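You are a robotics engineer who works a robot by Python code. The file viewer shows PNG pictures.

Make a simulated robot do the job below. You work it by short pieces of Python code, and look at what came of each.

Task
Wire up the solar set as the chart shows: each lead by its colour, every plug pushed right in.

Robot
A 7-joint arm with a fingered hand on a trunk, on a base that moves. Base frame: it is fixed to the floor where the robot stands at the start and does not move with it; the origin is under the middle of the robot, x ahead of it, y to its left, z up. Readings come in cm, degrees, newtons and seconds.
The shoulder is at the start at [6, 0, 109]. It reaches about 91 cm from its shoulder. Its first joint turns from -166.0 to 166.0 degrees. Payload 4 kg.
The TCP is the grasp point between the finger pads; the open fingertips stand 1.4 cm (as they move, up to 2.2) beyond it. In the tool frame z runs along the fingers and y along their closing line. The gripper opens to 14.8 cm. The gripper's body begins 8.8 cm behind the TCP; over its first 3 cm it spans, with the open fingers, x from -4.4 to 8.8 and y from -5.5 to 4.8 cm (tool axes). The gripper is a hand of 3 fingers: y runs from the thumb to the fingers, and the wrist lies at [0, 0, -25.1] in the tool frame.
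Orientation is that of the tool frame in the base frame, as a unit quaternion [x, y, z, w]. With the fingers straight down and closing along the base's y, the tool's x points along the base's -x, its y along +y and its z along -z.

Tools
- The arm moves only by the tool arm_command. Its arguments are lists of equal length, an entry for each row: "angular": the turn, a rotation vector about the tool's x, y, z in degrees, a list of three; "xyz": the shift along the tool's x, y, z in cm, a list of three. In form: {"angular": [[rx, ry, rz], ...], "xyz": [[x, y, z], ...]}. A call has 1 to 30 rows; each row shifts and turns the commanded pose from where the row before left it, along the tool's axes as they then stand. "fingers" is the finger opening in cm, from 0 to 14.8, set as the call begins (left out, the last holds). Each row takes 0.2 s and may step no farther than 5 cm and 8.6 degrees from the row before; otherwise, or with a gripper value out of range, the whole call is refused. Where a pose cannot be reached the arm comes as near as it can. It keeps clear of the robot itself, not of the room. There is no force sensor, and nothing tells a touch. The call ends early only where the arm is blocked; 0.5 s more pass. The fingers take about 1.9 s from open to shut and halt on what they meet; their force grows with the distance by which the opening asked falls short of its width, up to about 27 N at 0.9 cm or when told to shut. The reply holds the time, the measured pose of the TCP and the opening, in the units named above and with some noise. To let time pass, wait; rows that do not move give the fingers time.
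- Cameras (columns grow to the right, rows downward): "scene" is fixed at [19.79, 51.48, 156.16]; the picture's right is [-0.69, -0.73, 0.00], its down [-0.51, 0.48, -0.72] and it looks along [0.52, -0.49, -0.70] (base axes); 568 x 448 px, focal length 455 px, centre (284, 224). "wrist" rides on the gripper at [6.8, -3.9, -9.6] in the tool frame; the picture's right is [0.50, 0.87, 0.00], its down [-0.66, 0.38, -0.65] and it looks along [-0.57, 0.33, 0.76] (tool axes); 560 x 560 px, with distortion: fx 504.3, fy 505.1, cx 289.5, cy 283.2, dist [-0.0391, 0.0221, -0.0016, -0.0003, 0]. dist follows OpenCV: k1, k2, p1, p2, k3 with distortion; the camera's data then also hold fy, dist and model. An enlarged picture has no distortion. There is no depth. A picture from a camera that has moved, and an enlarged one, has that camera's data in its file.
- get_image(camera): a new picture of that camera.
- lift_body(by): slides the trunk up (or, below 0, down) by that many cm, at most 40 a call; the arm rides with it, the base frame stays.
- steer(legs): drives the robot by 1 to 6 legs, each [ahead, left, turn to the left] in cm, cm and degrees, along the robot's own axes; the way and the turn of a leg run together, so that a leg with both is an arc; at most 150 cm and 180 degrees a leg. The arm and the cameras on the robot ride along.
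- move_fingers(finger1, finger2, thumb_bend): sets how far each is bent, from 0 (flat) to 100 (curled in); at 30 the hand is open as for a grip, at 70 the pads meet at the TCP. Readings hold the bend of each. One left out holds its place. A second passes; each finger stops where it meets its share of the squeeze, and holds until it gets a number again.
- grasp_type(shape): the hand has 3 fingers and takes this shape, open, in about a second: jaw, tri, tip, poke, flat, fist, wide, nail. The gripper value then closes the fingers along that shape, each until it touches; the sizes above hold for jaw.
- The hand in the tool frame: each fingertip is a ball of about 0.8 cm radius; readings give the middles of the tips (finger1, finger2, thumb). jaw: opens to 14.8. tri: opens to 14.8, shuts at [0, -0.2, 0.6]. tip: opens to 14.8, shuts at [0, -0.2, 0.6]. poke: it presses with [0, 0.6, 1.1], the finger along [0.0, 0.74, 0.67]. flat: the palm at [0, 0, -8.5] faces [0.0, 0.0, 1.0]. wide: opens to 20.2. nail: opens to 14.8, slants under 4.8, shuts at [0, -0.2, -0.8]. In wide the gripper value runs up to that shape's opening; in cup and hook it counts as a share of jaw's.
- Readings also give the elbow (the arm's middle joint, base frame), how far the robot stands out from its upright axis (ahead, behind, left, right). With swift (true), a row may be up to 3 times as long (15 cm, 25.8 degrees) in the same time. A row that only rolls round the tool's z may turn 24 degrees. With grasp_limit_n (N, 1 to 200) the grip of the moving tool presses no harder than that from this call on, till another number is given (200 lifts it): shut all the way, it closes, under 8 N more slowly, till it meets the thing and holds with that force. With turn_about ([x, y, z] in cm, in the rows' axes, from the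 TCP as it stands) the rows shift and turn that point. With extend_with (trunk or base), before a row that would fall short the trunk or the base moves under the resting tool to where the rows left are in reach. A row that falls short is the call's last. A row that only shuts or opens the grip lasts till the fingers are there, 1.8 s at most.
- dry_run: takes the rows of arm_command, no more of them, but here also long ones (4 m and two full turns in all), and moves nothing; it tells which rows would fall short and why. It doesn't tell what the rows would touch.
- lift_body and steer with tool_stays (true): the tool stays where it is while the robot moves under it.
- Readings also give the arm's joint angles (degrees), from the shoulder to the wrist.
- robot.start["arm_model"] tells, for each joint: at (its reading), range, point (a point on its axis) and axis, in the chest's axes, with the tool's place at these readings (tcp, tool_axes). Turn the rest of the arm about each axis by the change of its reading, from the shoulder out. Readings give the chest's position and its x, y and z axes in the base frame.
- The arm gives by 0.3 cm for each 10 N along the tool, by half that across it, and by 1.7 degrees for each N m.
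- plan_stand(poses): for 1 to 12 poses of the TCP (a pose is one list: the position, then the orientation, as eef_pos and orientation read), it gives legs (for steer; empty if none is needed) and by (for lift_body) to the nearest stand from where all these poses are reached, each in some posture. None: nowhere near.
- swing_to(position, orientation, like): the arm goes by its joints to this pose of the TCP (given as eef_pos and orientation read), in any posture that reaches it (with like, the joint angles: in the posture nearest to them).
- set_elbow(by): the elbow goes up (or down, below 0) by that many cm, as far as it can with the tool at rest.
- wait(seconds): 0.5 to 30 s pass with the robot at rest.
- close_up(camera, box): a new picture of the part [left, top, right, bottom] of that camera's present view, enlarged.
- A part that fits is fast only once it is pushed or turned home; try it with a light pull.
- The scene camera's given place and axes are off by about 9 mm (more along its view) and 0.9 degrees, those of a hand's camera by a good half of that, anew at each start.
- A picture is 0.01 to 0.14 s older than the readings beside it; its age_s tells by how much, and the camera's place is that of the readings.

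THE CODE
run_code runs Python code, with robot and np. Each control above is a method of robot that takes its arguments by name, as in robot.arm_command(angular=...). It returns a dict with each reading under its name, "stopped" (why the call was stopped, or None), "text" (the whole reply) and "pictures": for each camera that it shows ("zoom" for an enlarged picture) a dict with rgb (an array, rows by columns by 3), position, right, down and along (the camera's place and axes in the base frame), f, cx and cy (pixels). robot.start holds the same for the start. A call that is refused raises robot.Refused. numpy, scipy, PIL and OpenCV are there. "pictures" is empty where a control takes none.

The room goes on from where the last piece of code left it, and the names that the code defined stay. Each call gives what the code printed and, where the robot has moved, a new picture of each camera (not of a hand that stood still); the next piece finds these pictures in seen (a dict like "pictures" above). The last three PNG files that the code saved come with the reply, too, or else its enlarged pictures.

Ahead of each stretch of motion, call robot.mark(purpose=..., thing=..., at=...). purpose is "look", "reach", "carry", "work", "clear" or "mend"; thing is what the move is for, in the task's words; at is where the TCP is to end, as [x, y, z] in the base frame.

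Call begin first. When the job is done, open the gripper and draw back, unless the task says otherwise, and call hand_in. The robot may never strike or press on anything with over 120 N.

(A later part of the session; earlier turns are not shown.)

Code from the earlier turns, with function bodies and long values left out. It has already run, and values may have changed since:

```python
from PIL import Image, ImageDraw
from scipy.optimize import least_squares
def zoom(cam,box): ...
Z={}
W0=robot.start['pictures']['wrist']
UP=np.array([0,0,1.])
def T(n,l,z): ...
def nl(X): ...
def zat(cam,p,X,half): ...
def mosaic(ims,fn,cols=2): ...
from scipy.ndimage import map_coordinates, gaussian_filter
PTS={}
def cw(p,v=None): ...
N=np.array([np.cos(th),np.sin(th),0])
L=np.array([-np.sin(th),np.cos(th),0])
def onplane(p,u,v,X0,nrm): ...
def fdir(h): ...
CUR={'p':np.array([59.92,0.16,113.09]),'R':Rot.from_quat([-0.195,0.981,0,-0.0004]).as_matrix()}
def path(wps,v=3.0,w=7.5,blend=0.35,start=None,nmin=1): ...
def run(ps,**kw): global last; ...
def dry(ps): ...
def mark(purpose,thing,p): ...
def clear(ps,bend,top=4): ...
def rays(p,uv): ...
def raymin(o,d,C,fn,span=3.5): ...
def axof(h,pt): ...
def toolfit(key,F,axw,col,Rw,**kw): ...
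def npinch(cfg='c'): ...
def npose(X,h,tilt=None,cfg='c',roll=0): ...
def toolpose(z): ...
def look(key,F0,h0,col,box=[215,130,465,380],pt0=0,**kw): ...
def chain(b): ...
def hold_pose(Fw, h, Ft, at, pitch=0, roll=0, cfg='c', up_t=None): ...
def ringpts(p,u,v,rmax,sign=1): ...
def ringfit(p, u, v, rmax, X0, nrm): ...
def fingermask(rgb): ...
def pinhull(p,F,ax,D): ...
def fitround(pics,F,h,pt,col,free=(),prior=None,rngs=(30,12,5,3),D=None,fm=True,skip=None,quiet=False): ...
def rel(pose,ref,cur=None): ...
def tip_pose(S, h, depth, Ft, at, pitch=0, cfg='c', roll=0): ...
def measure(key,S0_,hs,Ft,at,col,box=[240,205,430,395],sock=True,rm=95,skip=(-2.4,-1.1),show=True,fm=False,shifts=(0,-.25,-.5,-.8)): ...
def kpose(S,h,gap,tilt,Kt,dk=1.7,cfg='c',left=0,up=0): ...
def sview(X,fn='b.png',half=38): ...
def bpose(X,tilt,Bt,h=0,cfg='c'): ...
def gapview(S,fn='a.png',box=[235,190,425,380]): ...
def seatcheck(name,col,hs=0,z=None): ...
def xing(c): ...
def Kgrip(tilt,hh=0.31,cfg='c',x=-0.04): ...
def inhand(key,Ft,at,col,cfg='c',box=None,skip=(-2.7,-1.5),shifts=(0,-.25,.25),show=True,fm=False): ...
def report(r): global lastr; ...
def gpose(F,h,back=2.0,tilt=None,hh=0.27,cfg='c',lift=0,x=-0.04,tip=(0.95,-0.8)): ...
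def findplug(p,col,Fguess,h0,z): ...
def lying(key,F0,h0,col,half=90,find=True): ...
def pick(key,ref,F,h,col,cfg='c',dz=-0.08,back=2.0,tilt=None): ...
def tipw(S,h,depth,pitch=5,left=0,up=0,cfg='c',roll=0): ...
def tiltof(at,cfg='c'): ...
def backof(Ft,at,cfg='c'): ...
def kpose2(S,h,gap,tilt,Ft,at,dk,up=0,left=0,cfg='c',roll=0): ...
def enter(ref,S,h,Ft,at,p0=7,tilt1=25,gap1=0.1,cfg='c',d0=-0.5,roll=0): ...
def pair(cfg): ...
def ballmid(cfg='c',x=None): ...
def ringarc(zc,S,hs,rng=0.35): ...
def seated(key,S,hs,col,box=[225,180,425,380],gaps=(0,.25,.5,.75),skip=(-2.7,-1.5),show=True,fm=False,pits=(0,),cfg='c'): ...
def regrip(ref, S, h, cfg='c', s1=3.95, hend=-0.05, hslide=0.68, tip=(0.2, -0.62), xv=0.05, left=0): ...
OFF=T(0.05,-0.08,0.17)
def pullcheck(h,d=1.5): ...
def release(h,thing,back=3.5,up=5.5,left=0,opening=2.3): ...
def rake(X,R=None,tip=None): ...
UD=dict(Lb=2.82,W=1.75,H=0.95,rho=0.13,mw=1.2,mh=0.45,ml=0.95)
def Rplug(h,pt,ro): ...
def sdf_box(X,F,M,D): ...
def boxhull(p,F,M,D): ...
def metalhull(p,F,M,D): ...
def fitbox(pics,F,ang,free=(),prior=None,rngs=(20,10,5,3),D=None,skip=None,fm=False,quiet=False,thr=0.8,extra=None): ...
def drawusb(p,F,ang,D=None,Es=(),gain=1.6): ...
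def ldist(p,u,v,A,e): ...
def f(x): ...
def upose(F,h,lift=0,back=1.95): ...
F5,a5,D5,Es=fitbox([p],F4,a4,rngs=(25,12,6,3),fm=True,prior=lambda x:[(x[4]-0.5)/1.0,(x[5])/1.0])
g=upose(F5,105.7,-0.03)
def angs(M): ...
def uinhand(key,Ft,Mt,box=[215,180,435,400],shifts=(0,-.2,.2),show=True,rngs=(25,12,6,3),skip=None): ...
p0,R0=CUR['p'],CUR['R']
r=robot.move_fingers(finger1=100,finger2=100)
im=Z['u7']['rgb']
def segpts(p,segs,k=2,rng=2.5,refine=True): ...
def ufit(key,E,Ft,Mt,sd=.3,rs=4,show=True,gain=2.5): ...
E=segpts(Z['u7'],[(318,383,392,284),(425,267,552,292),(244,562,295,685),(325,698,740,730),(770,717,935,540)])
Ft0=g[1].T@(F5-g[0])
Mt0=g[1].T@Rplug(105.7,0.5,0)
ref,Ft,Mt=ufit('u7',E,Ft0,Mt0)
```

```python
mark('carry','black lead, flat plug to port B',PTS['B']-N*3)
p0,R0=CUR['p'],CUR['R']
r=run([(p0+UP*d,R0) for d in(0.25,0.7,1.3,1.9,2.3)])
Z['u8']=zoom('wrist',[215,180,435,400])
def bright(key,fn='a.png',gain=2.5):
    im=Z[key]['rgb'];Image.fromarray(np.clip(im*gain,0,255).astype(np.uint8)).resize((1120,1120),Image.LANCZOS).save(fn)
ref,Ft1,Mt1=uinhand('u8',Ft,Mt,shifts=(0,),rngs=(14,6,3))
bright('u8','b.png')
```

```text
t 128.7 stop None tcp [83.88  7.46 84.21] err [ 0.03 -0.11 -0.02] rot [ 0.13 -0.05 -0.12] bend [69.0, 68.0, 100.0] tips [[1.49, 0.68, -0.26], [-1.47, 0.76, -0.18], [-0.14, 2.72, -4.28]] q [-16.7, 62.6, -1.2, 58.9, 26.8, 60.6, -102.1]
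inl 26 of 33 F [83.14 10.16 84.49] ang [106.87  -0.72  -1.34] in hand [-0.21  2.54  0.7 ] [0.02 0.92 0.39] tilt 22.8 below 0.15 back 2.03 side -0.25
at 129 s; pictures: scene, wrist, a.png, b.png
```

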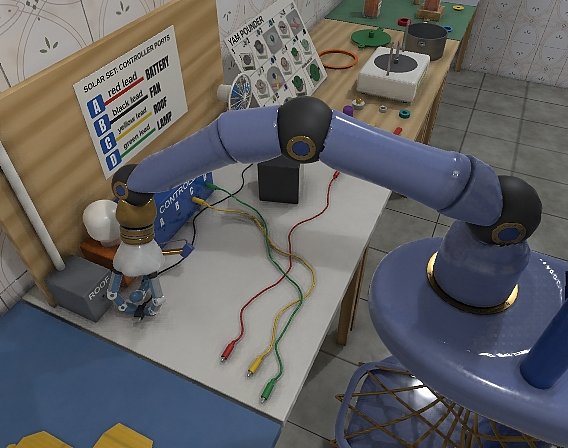

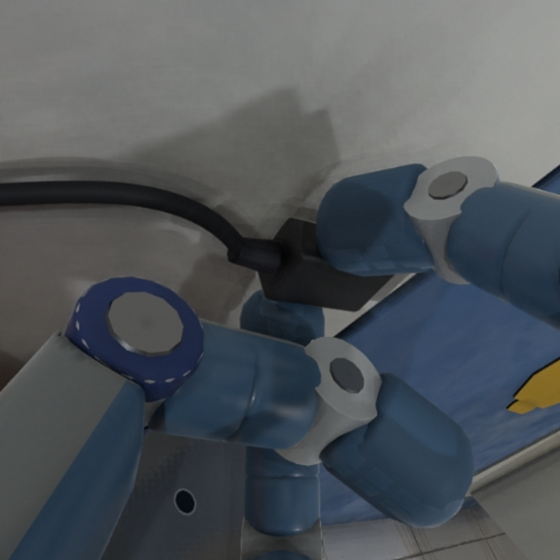

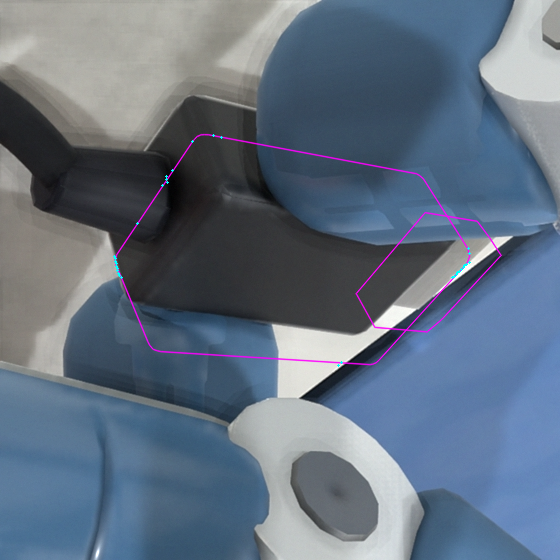

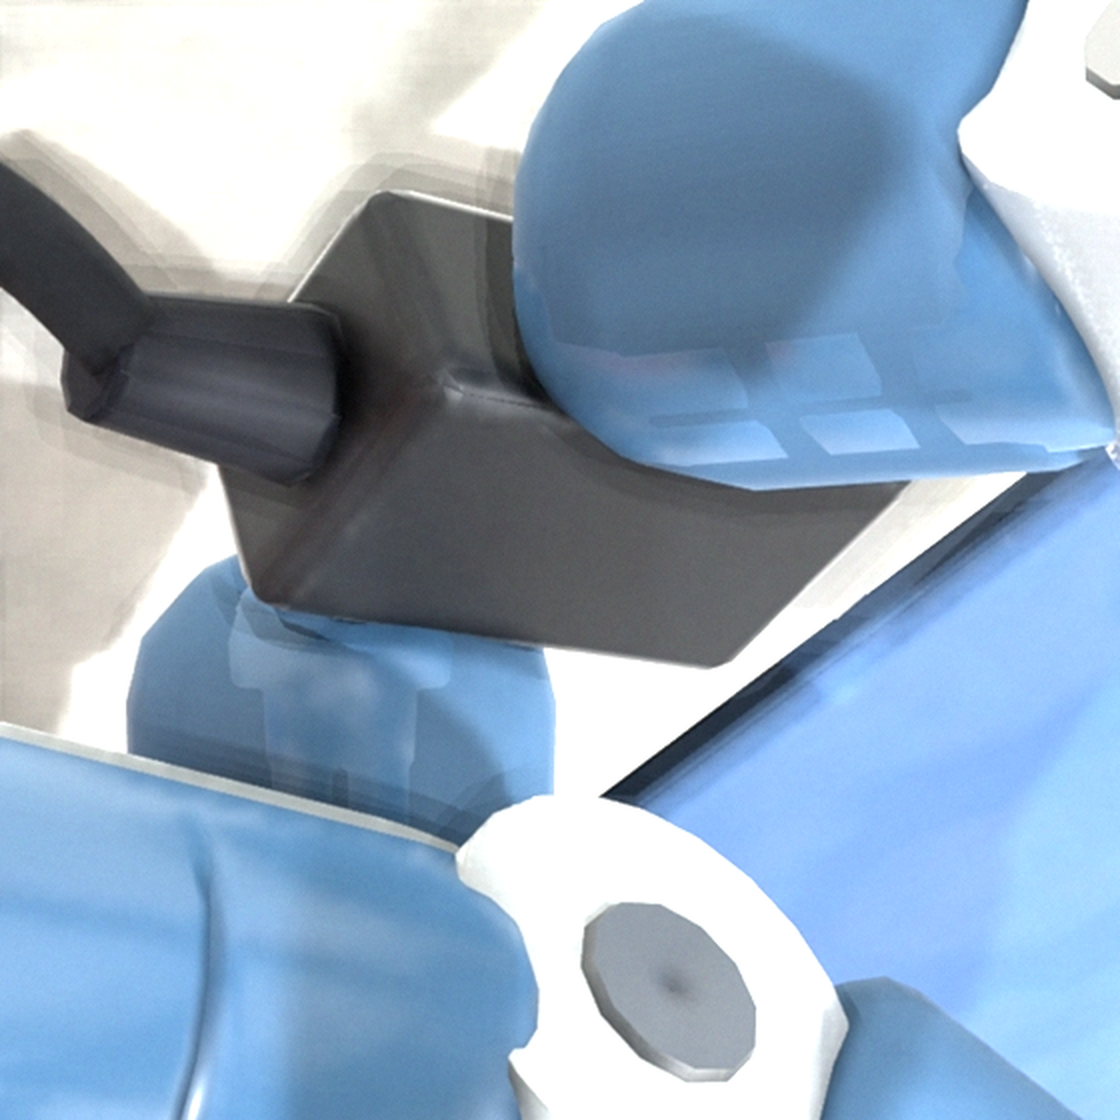

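```python
E=segpts(Z['u8'],[(292,298,368,200),(392,193,510,217),(219,468,252,590),(290,610,705,666),(730,657,900,487)])
ref,Ft,Mt=ufit('u8',E,Ft+np.array([0,-.2,.3]),Mt)
def uhold(Fw,h,pitch=0,roll=0):
    R=Rplug(h,pitch,roll)@Mt.T;return (np.asarray(Fw,float)-R@Ft,R)
def utip(S,depth,pitch=0,left=0,up=0,h=0,roll=0):
    # metal's very tip on the socket's axis, depth past the face
    return uhold(S+fdir(h)*depth+np.cross(UP,fdir(h))*left+UP*up-axof(h,pitch)*UD['ml'],h,pitch,roll)
SB=PTS['B']-OFF
g1=utip(SB,-0.8,3)
print(nl(g1[0]))
wps=[(CUR['p']+UP*1.5-N*1.5-L*1,CUR['R']),uhold(T(81.5,2,87.2),70,2),uhold(T(83,-9,87.2),25,2),utip(SB,-3.0,3,up=0.2),g1]
ps=path(wps,v=3.0,w=7.5);dry(ps);clear(ps,['n','n',100],6)
```

```text
med 0.33 F [83.06 10.1  84.25] ang [108.35   4.51   3.92] in hand [-0.11  2.42  0.92] [0.04 0.95 0.3 ] tilt 17.6 below 0.55 back 1.95 side -0.25 sd [0.   0.01 0.   0.09 0.11 0.15]
[ 86.68 -15.6   86.39]
18 rows every row is in reach
fingertips at the last pose, as now bent (base frame): [[86.6, 18.3, 86.7], [87.6, 15.5, 86.8], [87.4, 17.3, 91.2]]
[('ctrl', (1.98, 'f1')), ('roof', (2.27, 'f2')), ('bulb', (2.6, 'palm')), ('table', (2.62, 'f1')), ('lamp', (2.68, 'palm')), ('board', (9.89, 'palm'))]
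at 129 s; pictures: scene, wrist, a.png
```

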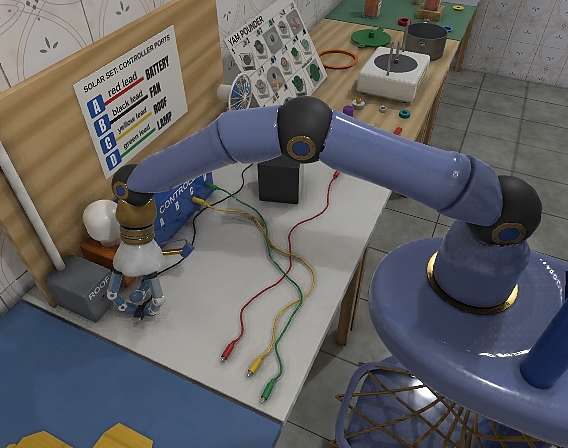

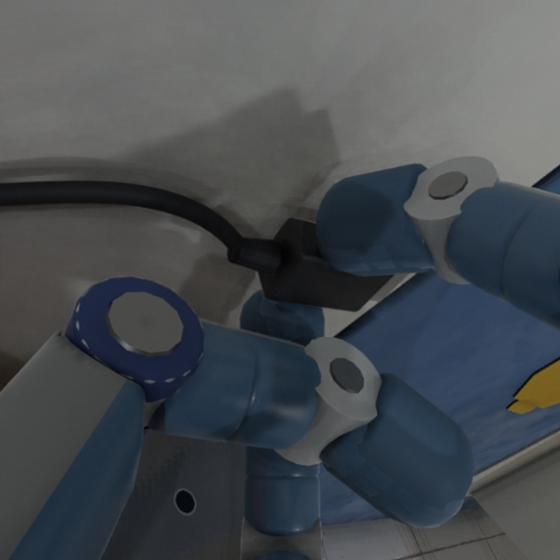

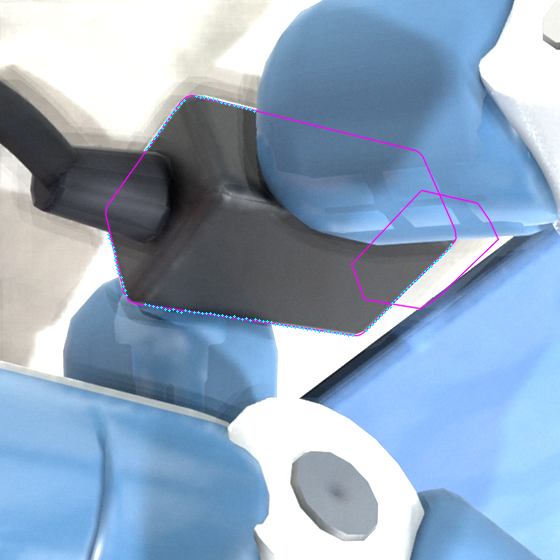

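```python
mark('carry','black lead, flat plug to port B',g1[0])
r=run(ps)
Z['u9']=zoom('wrist',[215,180,435,400]);p=cw(Z['u9'])
Z['u9c']=zat('wrist',dict(W0,position=p['position'],right=p['right'],down=p['down'],along=p['along']),PTS['B'],55)
bright('u9','a.png');bright('u9c','b.png',2.0)
```

```text
t 133.0 stop None tcp [ 86.49 -15.77  86.37] err [-0.2  -0.17 -0.02] rot [ 0.14 -0.09  0.07] bend [69.0, 68.0, 100.0] tips [[1.49, 0.68, -0.26], [-1.47, 0.76, -0.18], [0.05, 2.73, -4.23]] q [-33.3, 50.1, -39.7, 95.0, 46.7, 29.1, -25.1]
at 133 s; pictures: scene, wrist, a.png, b.png
```

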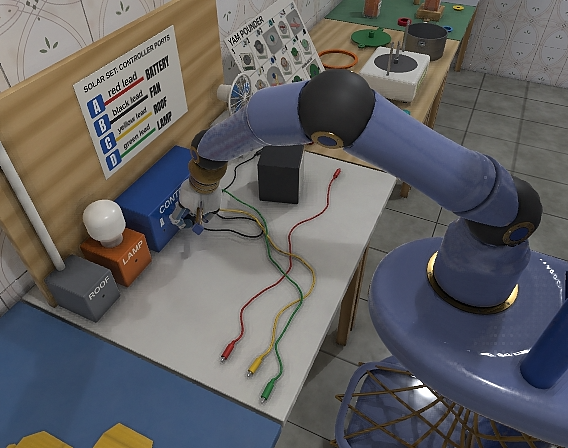

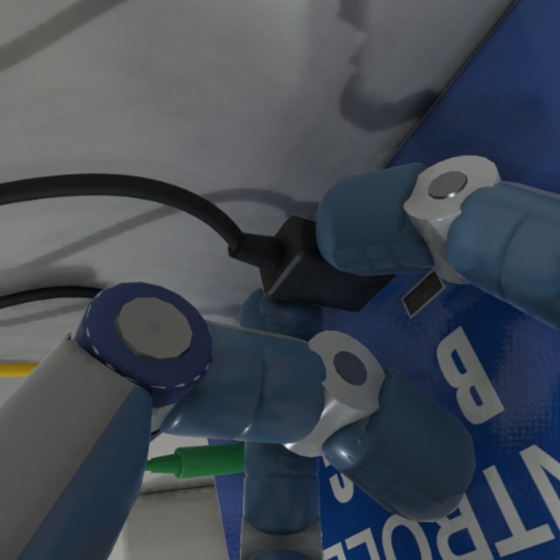

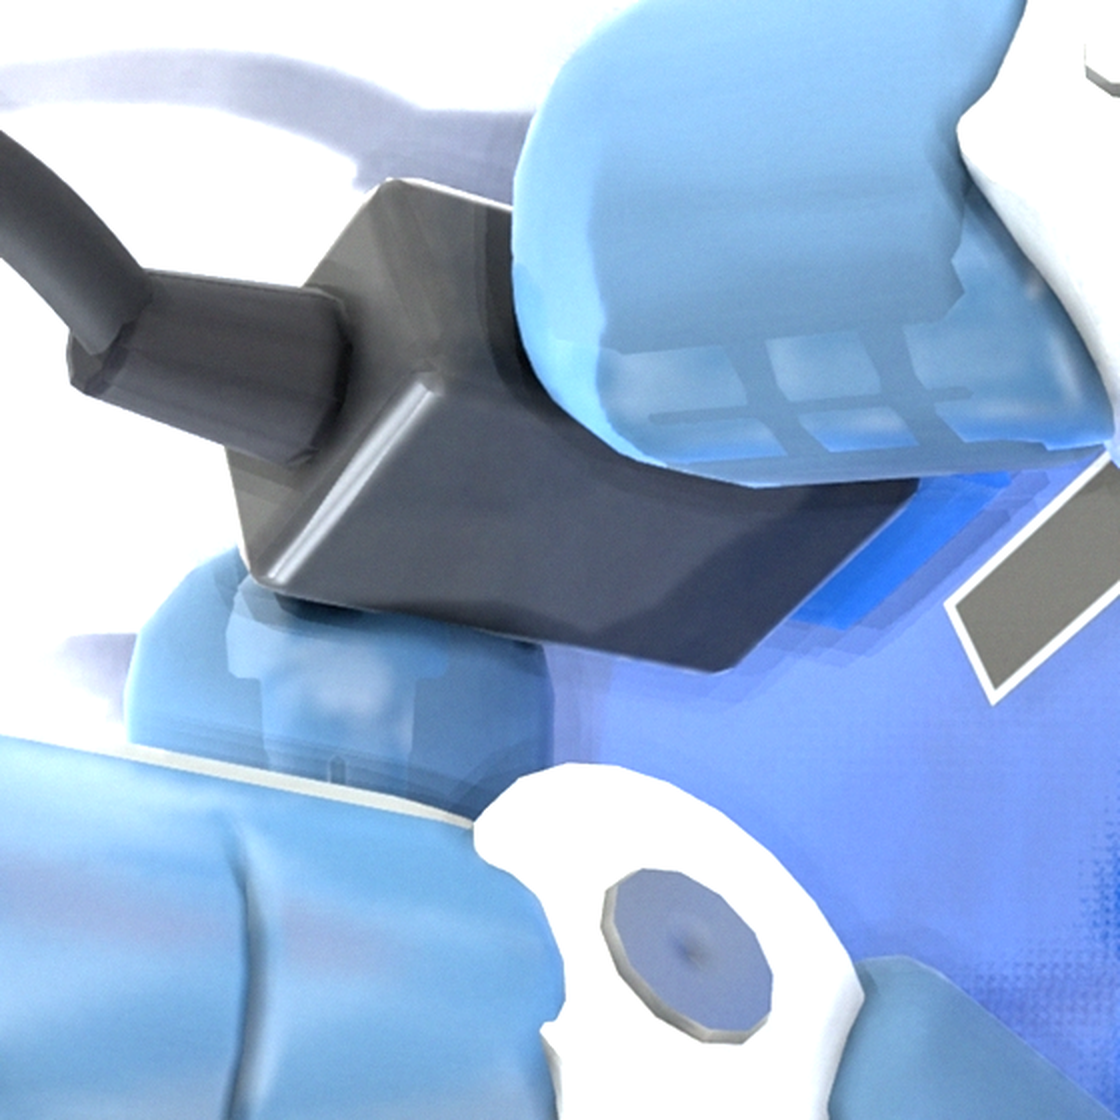

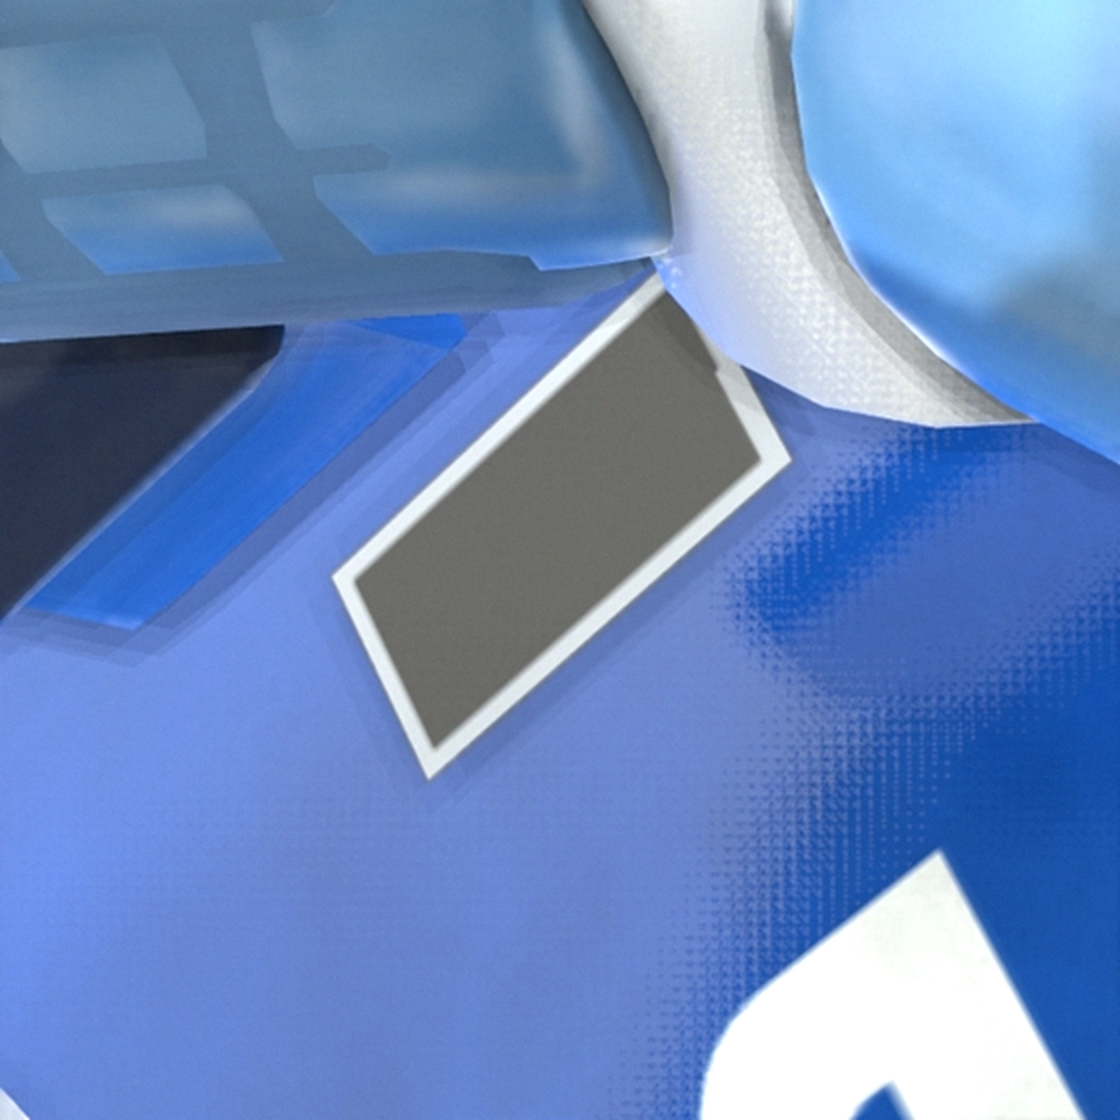

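```python
E=segpts(Z['u9'],[(306,284,378,188),(405,179,510,208),(226,450,247,565),(275,590,715,672),(738,664,908,497)])
ref,Ft,Mt=ufit('u9',E,Ft,Mt,show=False)
def portfit(key,segs_in,segs_out,S0_,free=False):
    q=cw(Z[key]);Ei=segpts(Z[key],segs_in,rng=2);Eo=segpts(Z[key],segs_out,rng=2)
    def loc(E,S):
        o,d=rays(q,E);Q=o+d*(((S-o)@N)/(d@N))[:,None]-S;return np.c_[Q@L,Q[:,2]]
    def f(x):
        res=[];S=x[:3];c,s=np.cos(x[3]),np.sin(x[3]);Rr_=np.array([[c,-s],[s,c]])
        for E_,hw in((Ei,x[4:6]),(Eo,x[6:8])):
            a=np.abs(loc(E_,S)@Rr_)-hw;res.append(a.max(1)/.005)
        res.append([(x[4]-.665)/.001 if not free else ((S-S0_)@N)/.001]);return np.concatenate(res)
    s=least_squares(f,np.r_[S0_,0,.665,.275,.73,.345],loss='soft_l1');print('port',nl(s.x[:3]),'roll %.1f'%np.degrees(s.x[3]),s.x[4:]*2,'med',np.median(np.abs(s.fun)));return s.x[:3]
si=[(362,577,655,299),(359,590,430,743),(440,744,755,467),(756,453,722,385)];so=[(338,571,650,278),(335,585,426,772),(437,774,787,466),(789,453,748,378)]
q=cw(Z['u9c']);Sg=onplane(q,278,258,PTS['B'],N)
Sm=portfit('u9c',si,so,Sg);Sm2=portfit('u9c',si,so,Sg,True)
F=ref[0]+ref[1]@Ft;M=ref[1]@Mt;tipp=F+M[:,0]*UD['ml']
print('tip rel',nl(tipp-Sm),nl(tipp-Sm2))
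mosaic([Z['u9_im'],drawusb(q,F,angs(M),gain=2.0)],'a.png')
```

```text
med 0.34 F [ 89.13 -15.71  86.38] ang [0.04 5.03 1.26] in hand [-0.06  2.43  0.85] [0.04 0.96 0.27] tilt 15.6 below 0.56 back 1.93 side -0.20 sd [0.01 0.   0.   0.13 0.13 0.15]
port [ 91.07 -15.89  86.53] roll -0.1 [1.33 0.57 1.46 0.69] med 0.17804381770278876
port [ 91.06 -15.89  86.53] roll -0.1 [1.33 0.57 1.46 0.69] med 0.17843745977272896
tip rel [-0.99  0.19 -0.07] [-0.98  0.18 -0.07]
at 133 s; pictures: a.png
```

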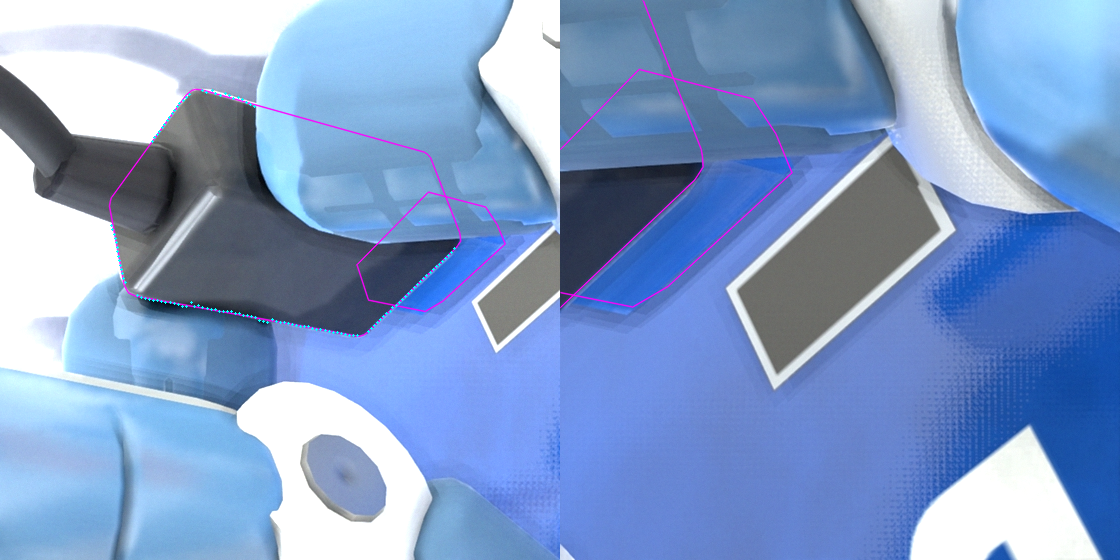

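```python
mark('work','black lead, flat plug into port B',utip(Sm,0.9)[0])
ps=[utip(Sm,d,pt,left=-0.04,up=-0.03) for d,pt in((-0.7,4),(-0.45,3),(-0.25,3),(-0.05,3),(0.15,2.5),(0.35,1.5),(0.55,1),(0.7,0.5))]
clear(ps,['n','n',100],3)
r=run([rel(p_,ref) for p_ in ps])
Z['u10']=zoom('wrist',[215,180,435,400]);p=cw(Z['u10'])
Z['u10c']=zat('wrist',dict(W0,position=p['position'],right=p['right'],down=p['down'],along=p['along']),PTS['B'],55)
bright('u10','a.png');bright('u10c','b.png',2.0)
```

```text
[('ctrl', (0.26, 'f1')), ('table', (4.2, 'f1')), ('lamp', (5.18, 'f1'))]
t 134.9 stop None tcp [ 88.46 -15.99  86.63] err [ 0.09 -0.17 -0.07] rot [ 0.21 -0.03 -0.18] bend [70.0, 69.0, 100.0] tips [[1.48, 0.64, -0.33], [-1.42, 0.55, -0.15], [0.05, 2.73, -4.23]] q [-32.6, 55.4, -43.2, 84.7, 42.4, 40.0, -18.8]
at 135 s; pictures: scene, wrist, a.png, b.png
```

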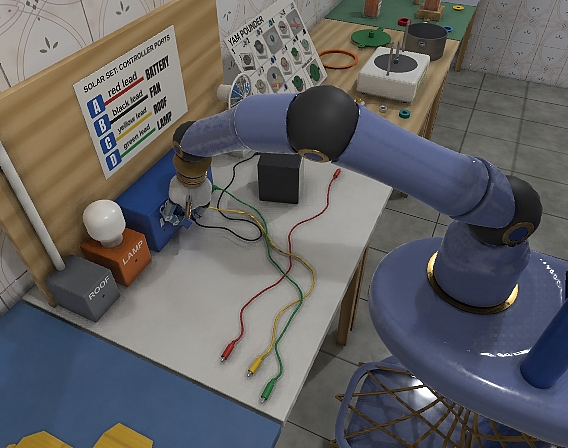

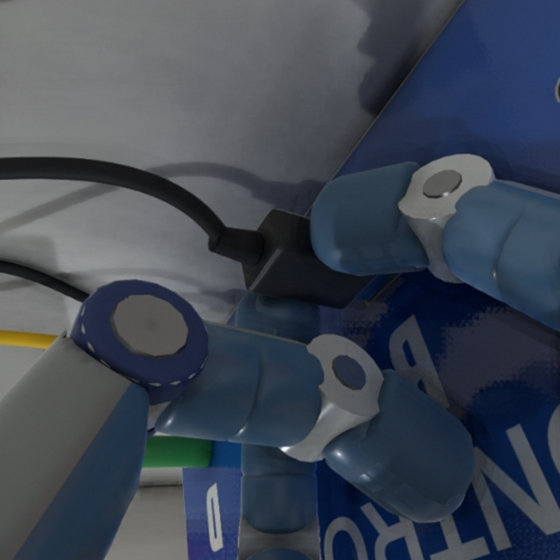

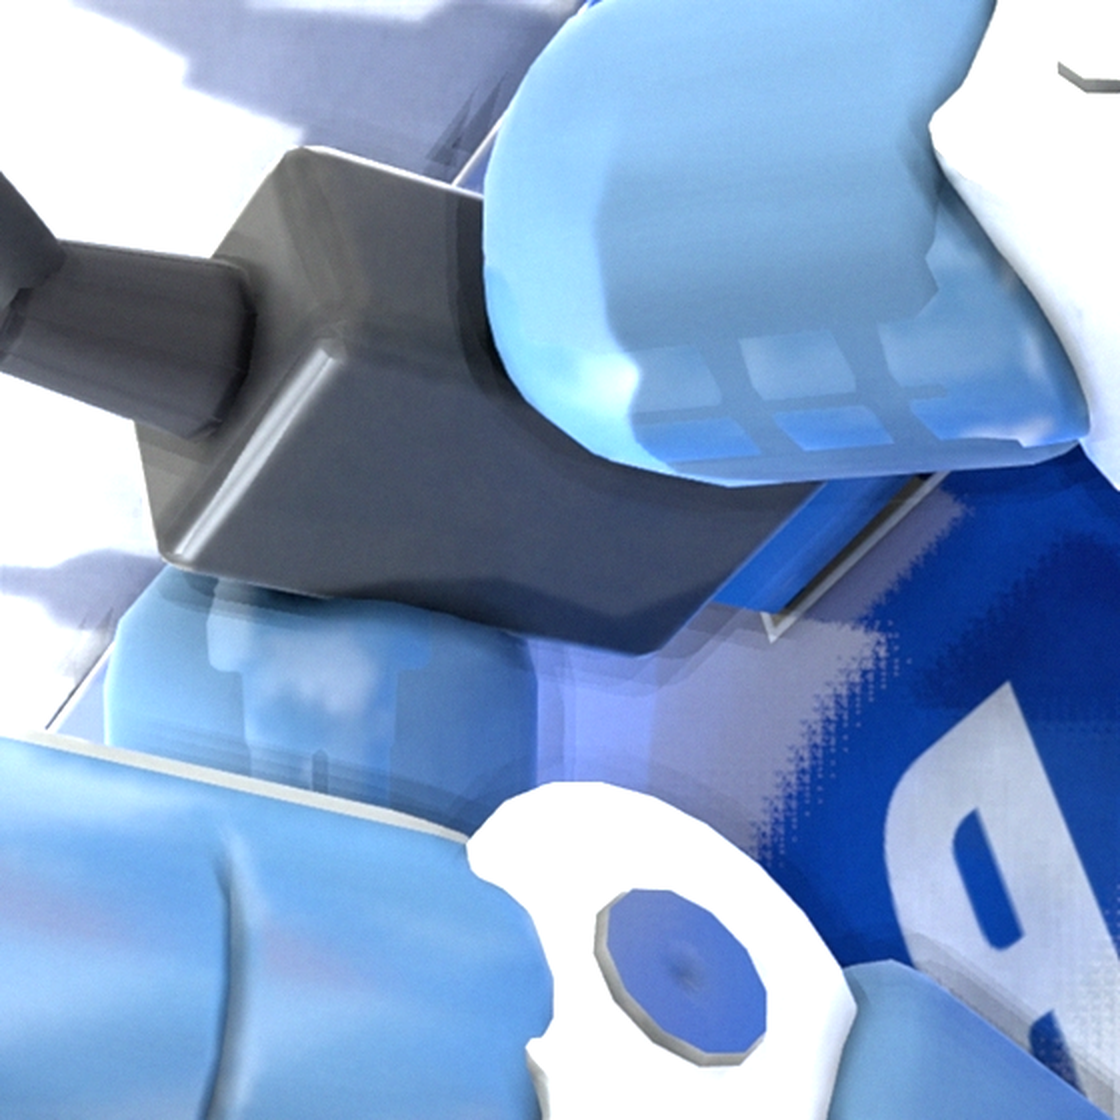

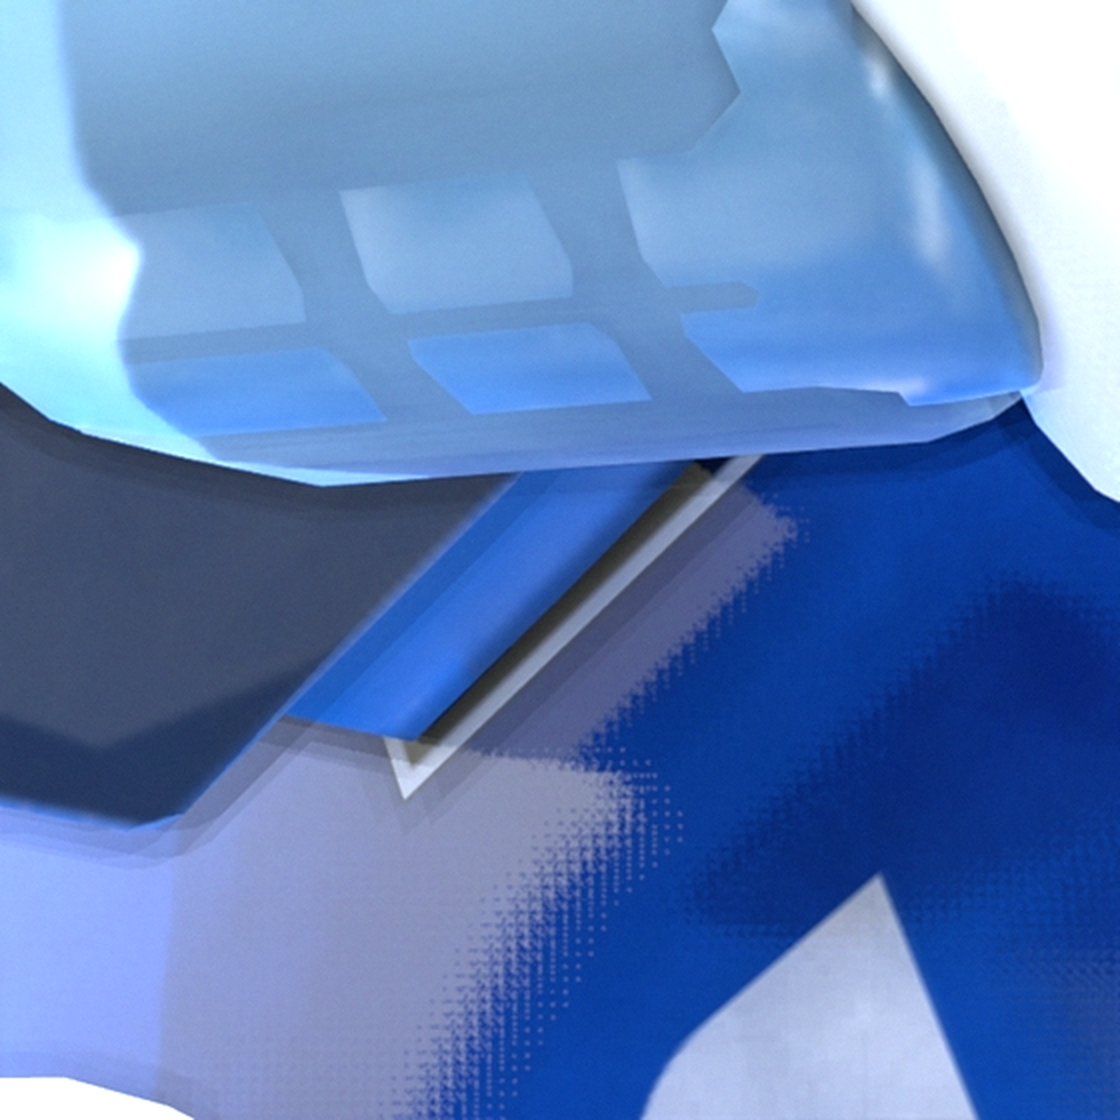

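```python
E=segpts(Z['u10'],[(214,255,288,154),(312,147,482,196),(135,425,158,550),(185,569,625,653),(660,648,815,488)])
ref,Ft,Mt=ufit('u10',E,Ft-Mt[:,0]*.4,Mt,show=False)
q=cw(Z['u10c']);Cc=onplane(q,(405+.5)/2-.5,(801+.5)/2-.5,Sm,N);Sm3=Cc+L*.73-UP*.345;print('port',nl(Sm3),nl(Sm))
F=ref[0]+ref[1]@Ft;M=ref[1]@Mt;tipp=F+M[:,0]*UD['ml']
print('tip rel',nl(tipp-Sm3),'front',nl(F-Sm3))
mosaic([Z['u10_im'],drawusb(q,F,angs(M),gain=2.0)],'a.png')
z=sview(Sm)
```

```text
med 0.64 F [ 90.33 -15.95  86.42] ang [-0.68  0.37 -0.94] in hand [-0.07  1.97  0.74] [0.03 0.96 0.27] tilt 15.7 below 0.56 back 1.59 side -0.19 sd [0.01 0.   0.   0.13 0.14 0.17]
port [ 91.07 -15.95  86.47] [ 91.07 -15.89  86.53]
tip rel [ 0.22 -0.01 -0.05] front [-0.73 -0.   -0.05]
at 135 s; pictures: a.png, b.png
```

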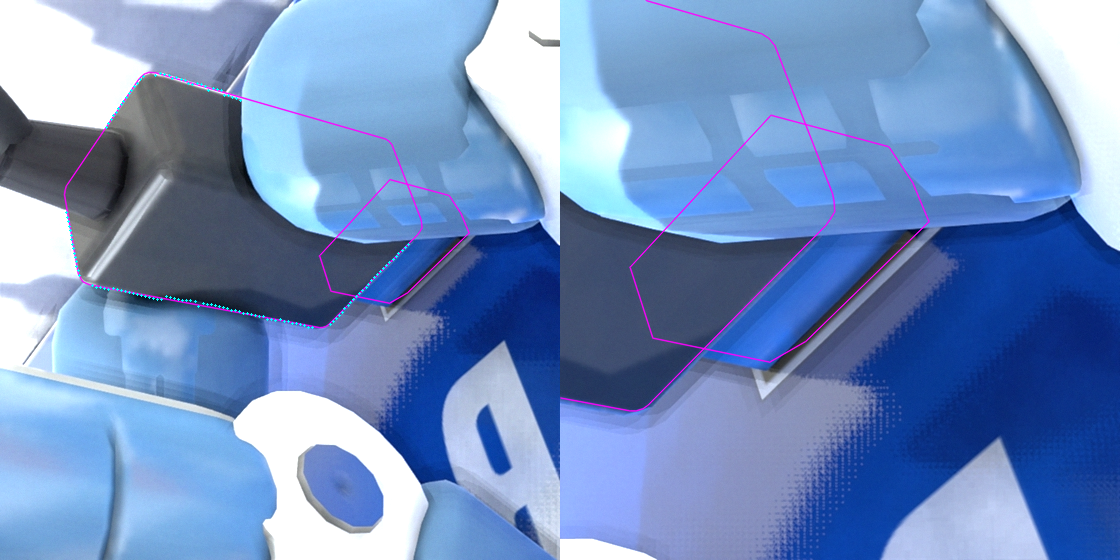

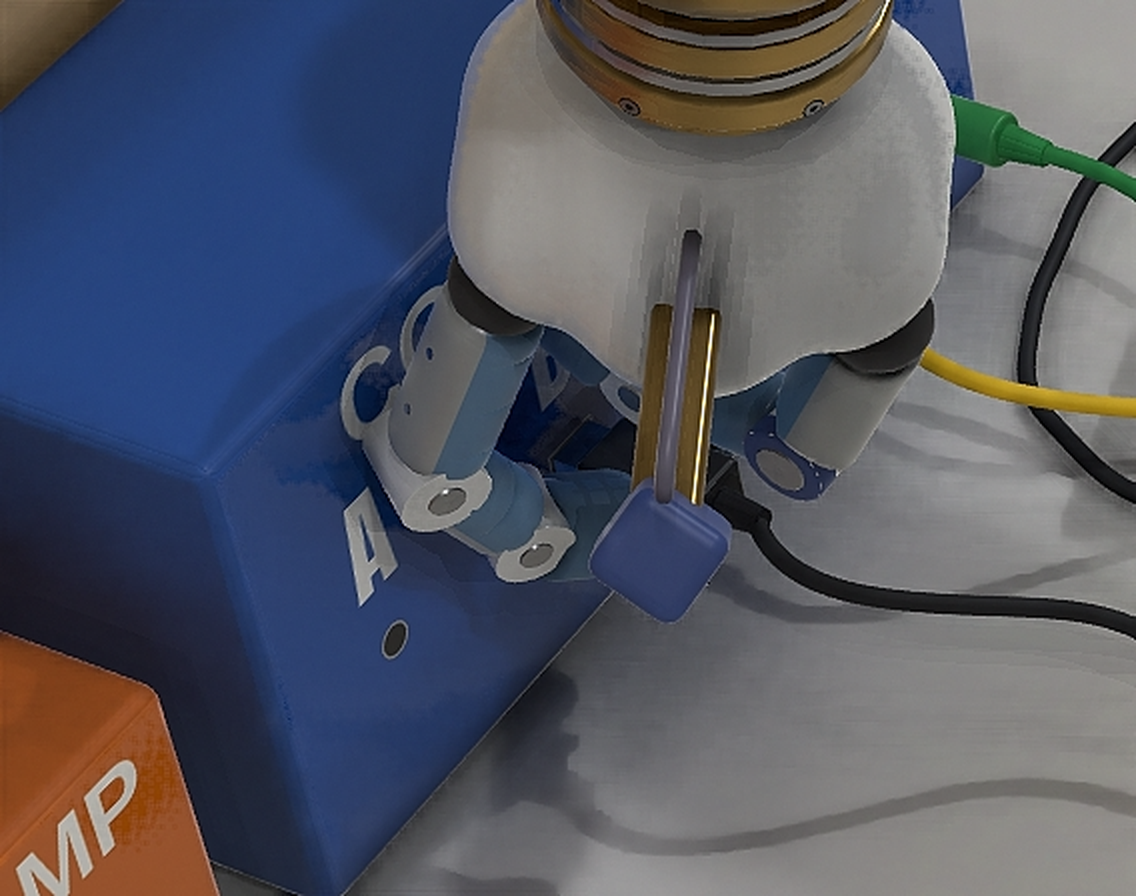

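```python
r=run([(CUR['p'],CUR['R'])],grasp_limit_n=21)
r=robot.move_fingers(finger1=100,finger2=100);report(r)
Z['u11']=zoom('wrist',[205,180,425,400]);p=cw(Z['u11'])
Z['u11c']=zat('wrist',dict(W0,position=p['position'],right=p['right'],down=p['down'],along=p['along']),PTS['B'],55)
bright('u11','a.png')
```

```text
t 135.3 stop None tcp [ 88.47 -16.01  86.64] err [ 0.1  -0.18 -0.06] rot [ 0.21 -0.03 -0.18] bend [70.0, 69.0, 100.0] tips [[1.48, 0.64, -0.33], [-1.42, 0.55, -0.15], [0.05, 2.73, -4.23]] q [-32.6, 55.3, -43.2, 84.8, 42.5, 39.9, -18.8]
t 136.2 stop None tcp [ 88.51 -16.02  86.62] err [ 0.13 -0.19 -0.08] rot [ 0.21 -0.03 -0.18] bend [69.0, 71.0, 100.0] tips [[1.52, 0.47, 0.03], [-1.24, 0.36, -0.12], [-0.04, 2.72, -4.13]] q [-32.5, 55.4, -43.2, 84.7, 42.5, 39.9, -18.8]
at 136 s; pictures: scene, wrist, a.png
```

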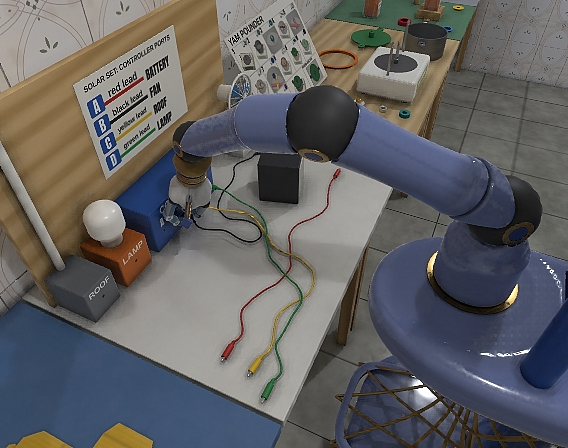

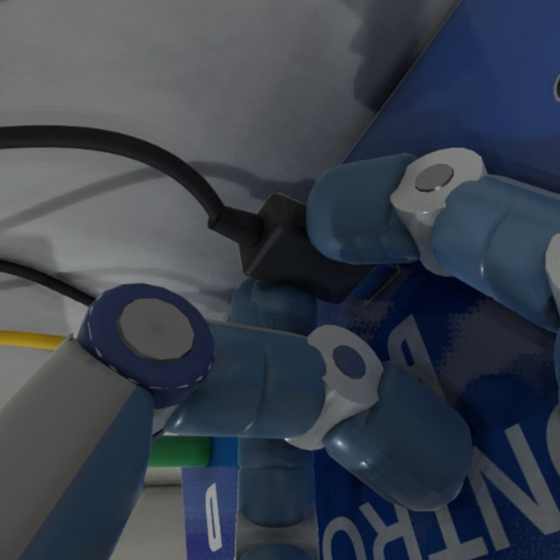

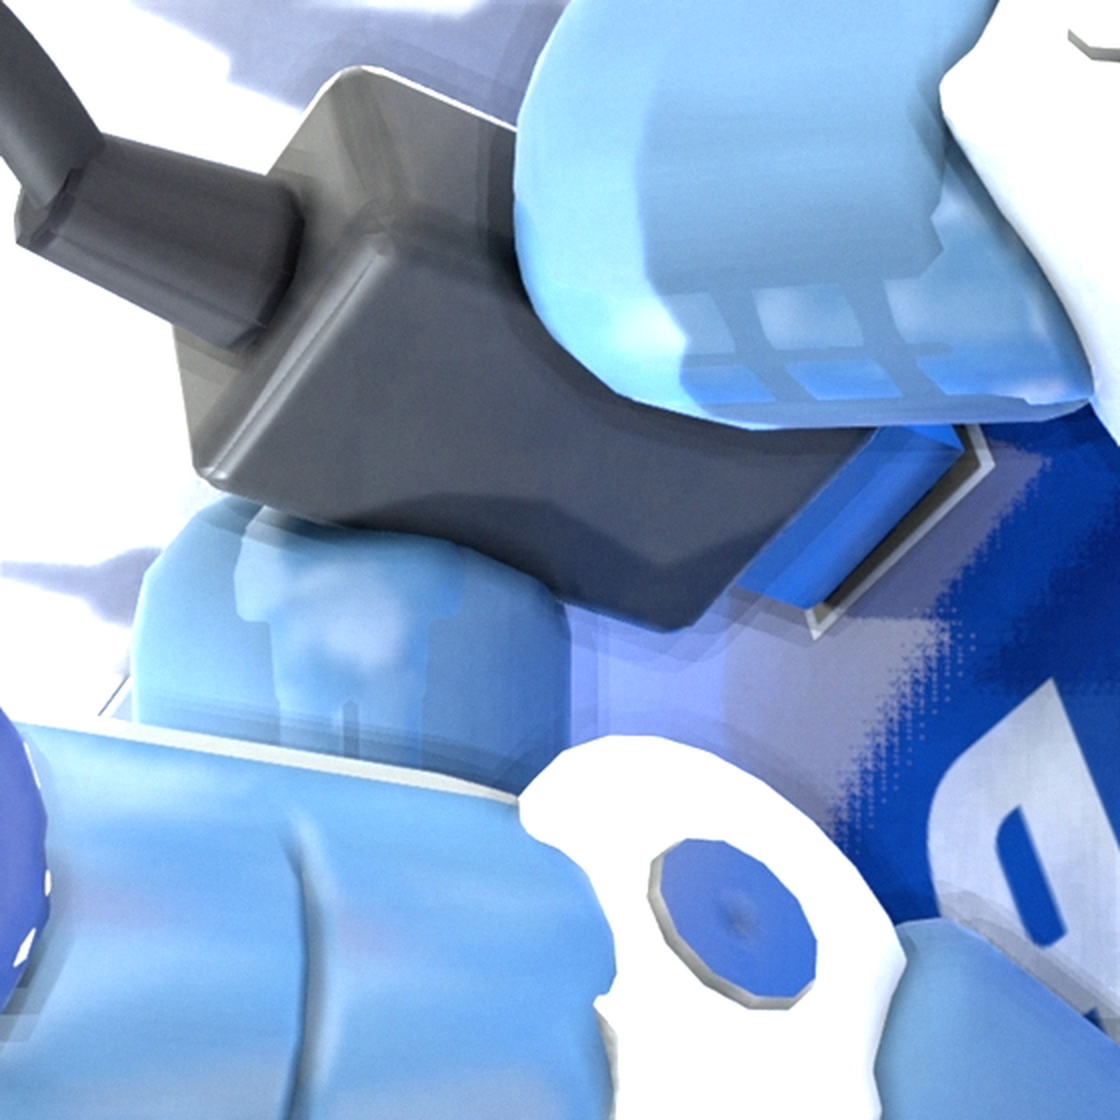

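```python
E=segpts(Z['u11'],[(268,174,342,76),(372,68,514,131),(174,328,193,462),(215,489,275,510),(565,602,650,628),(696,621,872,435)])
ref,Ft,Mt=ufit('u11',E,Ft,Mt,show=False)
q=cw(Z['u11']);Cc=onplane(q,(815+.5)/2-.5,(640+.5)/2-.5,Sm,N);Sm3=Cc+L*.73-UP*.345;print('port',nl(Sm3),nl(Sm))
F=ref[0]+ref[1]@Ft;M=ref[1]@Mt;tipp=F+M[:,0]*UD['ml']
print('tip rel',nl(tipp-Sm3),'front',nl(F-Sm3))
for t in lastr['fingertips'][:2]: print('ball in plug',Mt.T@(np.array(t)-Ft))
mosaic([Z['u11_im']],'a.png',1)
z=sview(Sm,half=25)
```

```text
med 0.36 F [ 90.3  -15.98  86.32] ang [-3.99  5.5  -5.49] in hand [-0.06  1.88  0.81] [-0.03  0.98  0.19] tilt 11.0 below 0.57 back 1.61 side -0.14 sd [0.01 0.   0.   0.12 0.16 0.23]
port [ 91.07 -15.99  86.44] [ 91.07 -15.89  86.53]
tip rel [ 0.18 -0.06 -0.03] front [-0.76  0.01 -0.12]
ball in plug [-1.58  1.52  0.51]
ball in plug [-1.63 -1.24  0.62]
at 136 s; pictures: a.png, b.png
```

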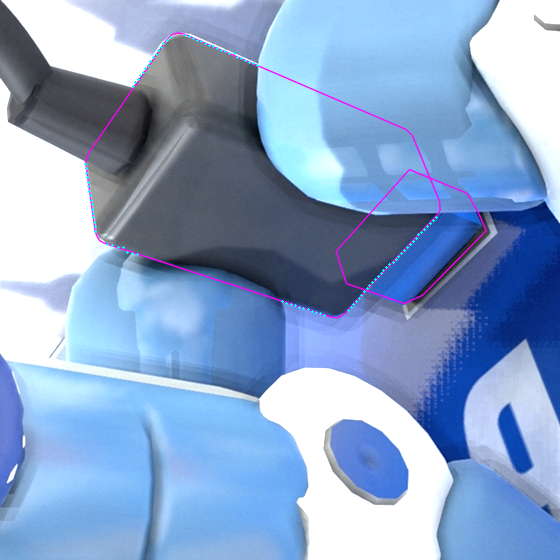

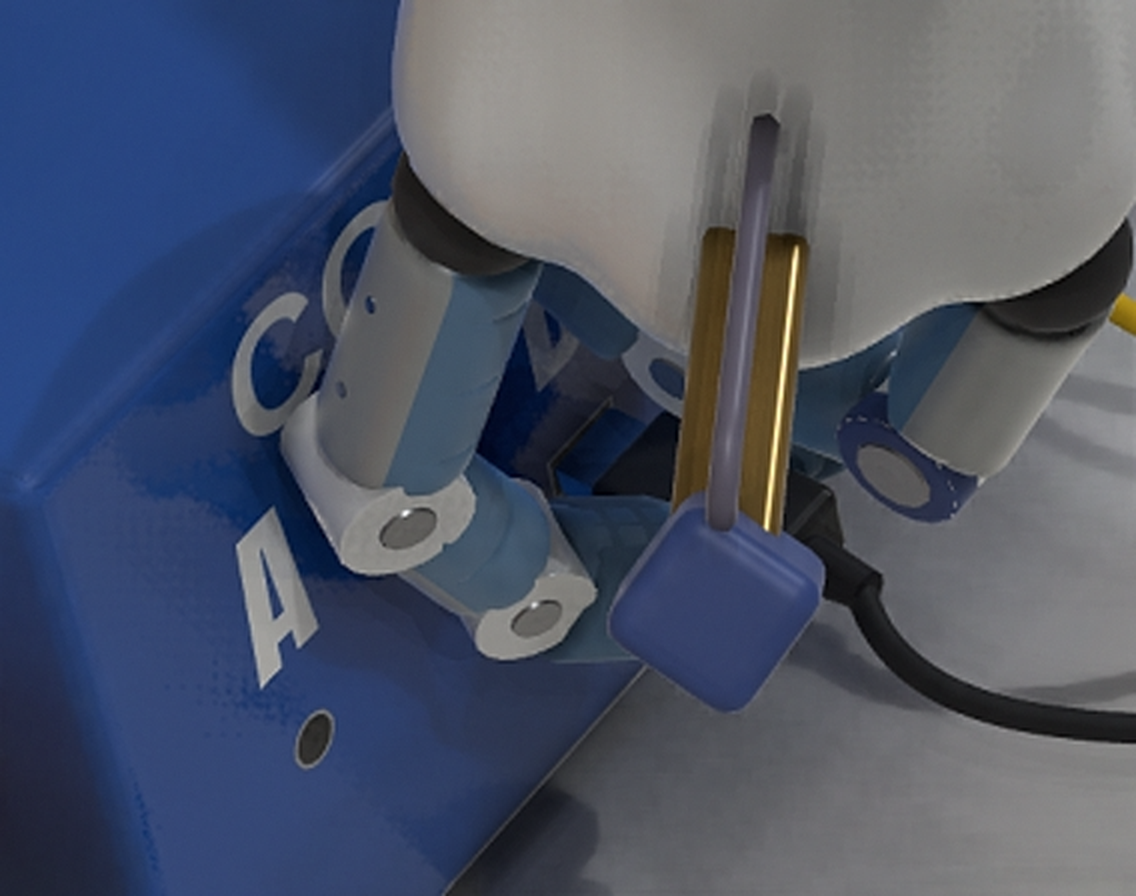

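```python
def ukp(S,gap,tilt,up=0,left=0,h=0,roll=0):
    K=ballmid('c');Kp=Mt.T@(K-Ft);R=Rplug(h,tilt-tiltof(Mt[:,0]),roll)@Mt.T
    return (S+Rplug(0,0,0)@(Kp+[-gap,left,up])-R@K,R)
print(nl(ref[0]),nl(ukp(Sm3,0.76,16.5,up=-.27,left=.12,h=-4,roll=-5.5)[0]))
ps=[ukp(Sm3,0.68,18,-.14,.06,-2,-2.5),ukp(Sm3,0.58,20,-.03,0,0,0),ukp(Sm3,0.42,22.5,0),ukp(Sm3,0.25,25,0),ukp(Sm3,0.08,27,0),ukp(Sm3,-0.1,28,0)]
for p_ in ps: clear([p_],['n','n',100],2)
r=run([rel(p_,ref) for p_ in ps])
Z['u12']=zoom('wrist',[205,180,425,400]);p=cw(Z['u12'])
bright('u12','a.png')
```

```text
[ 88.28 -15.81  86.57] [ 88.31 -15.86  86.59]
[('ctrl', (0.3, 'f1')), ('table', (4.55, 'f1'))]
[('ctrl', (0.17, 'f2')), ('table', (4.7, 'f2'))]
[('ctrl', (0.11, 'f2')), ('table', (4.73, 'f2'))]
[('ctrl', (0.03, 'f2')), ('table', (4.73, 'f1'))]
[('ctrl', (-0.06, 'f2')), ('table', (4.72, 'f1'))]
[('ctrl', (-0.21, 'f2')), ('table', (4.72, 'f1'))]
t 137.9 stop None tcp [ 89.07 -16.19  86.99] err [-0.24 -0.17  0.08] rot [-0.16 -0.2   0.05] bend [70.0, 72.0, 100.0] tips [[1.46, 0.12, -0.15], [-1.28, -0.01, -0.29], [0.08, 2.75, -4.19]] q [-22.2, 46.1, -27.1, 96.6, 54.5, 19.3, -42.2]
at 138 s; pictures: scene, wrist, a.png
```

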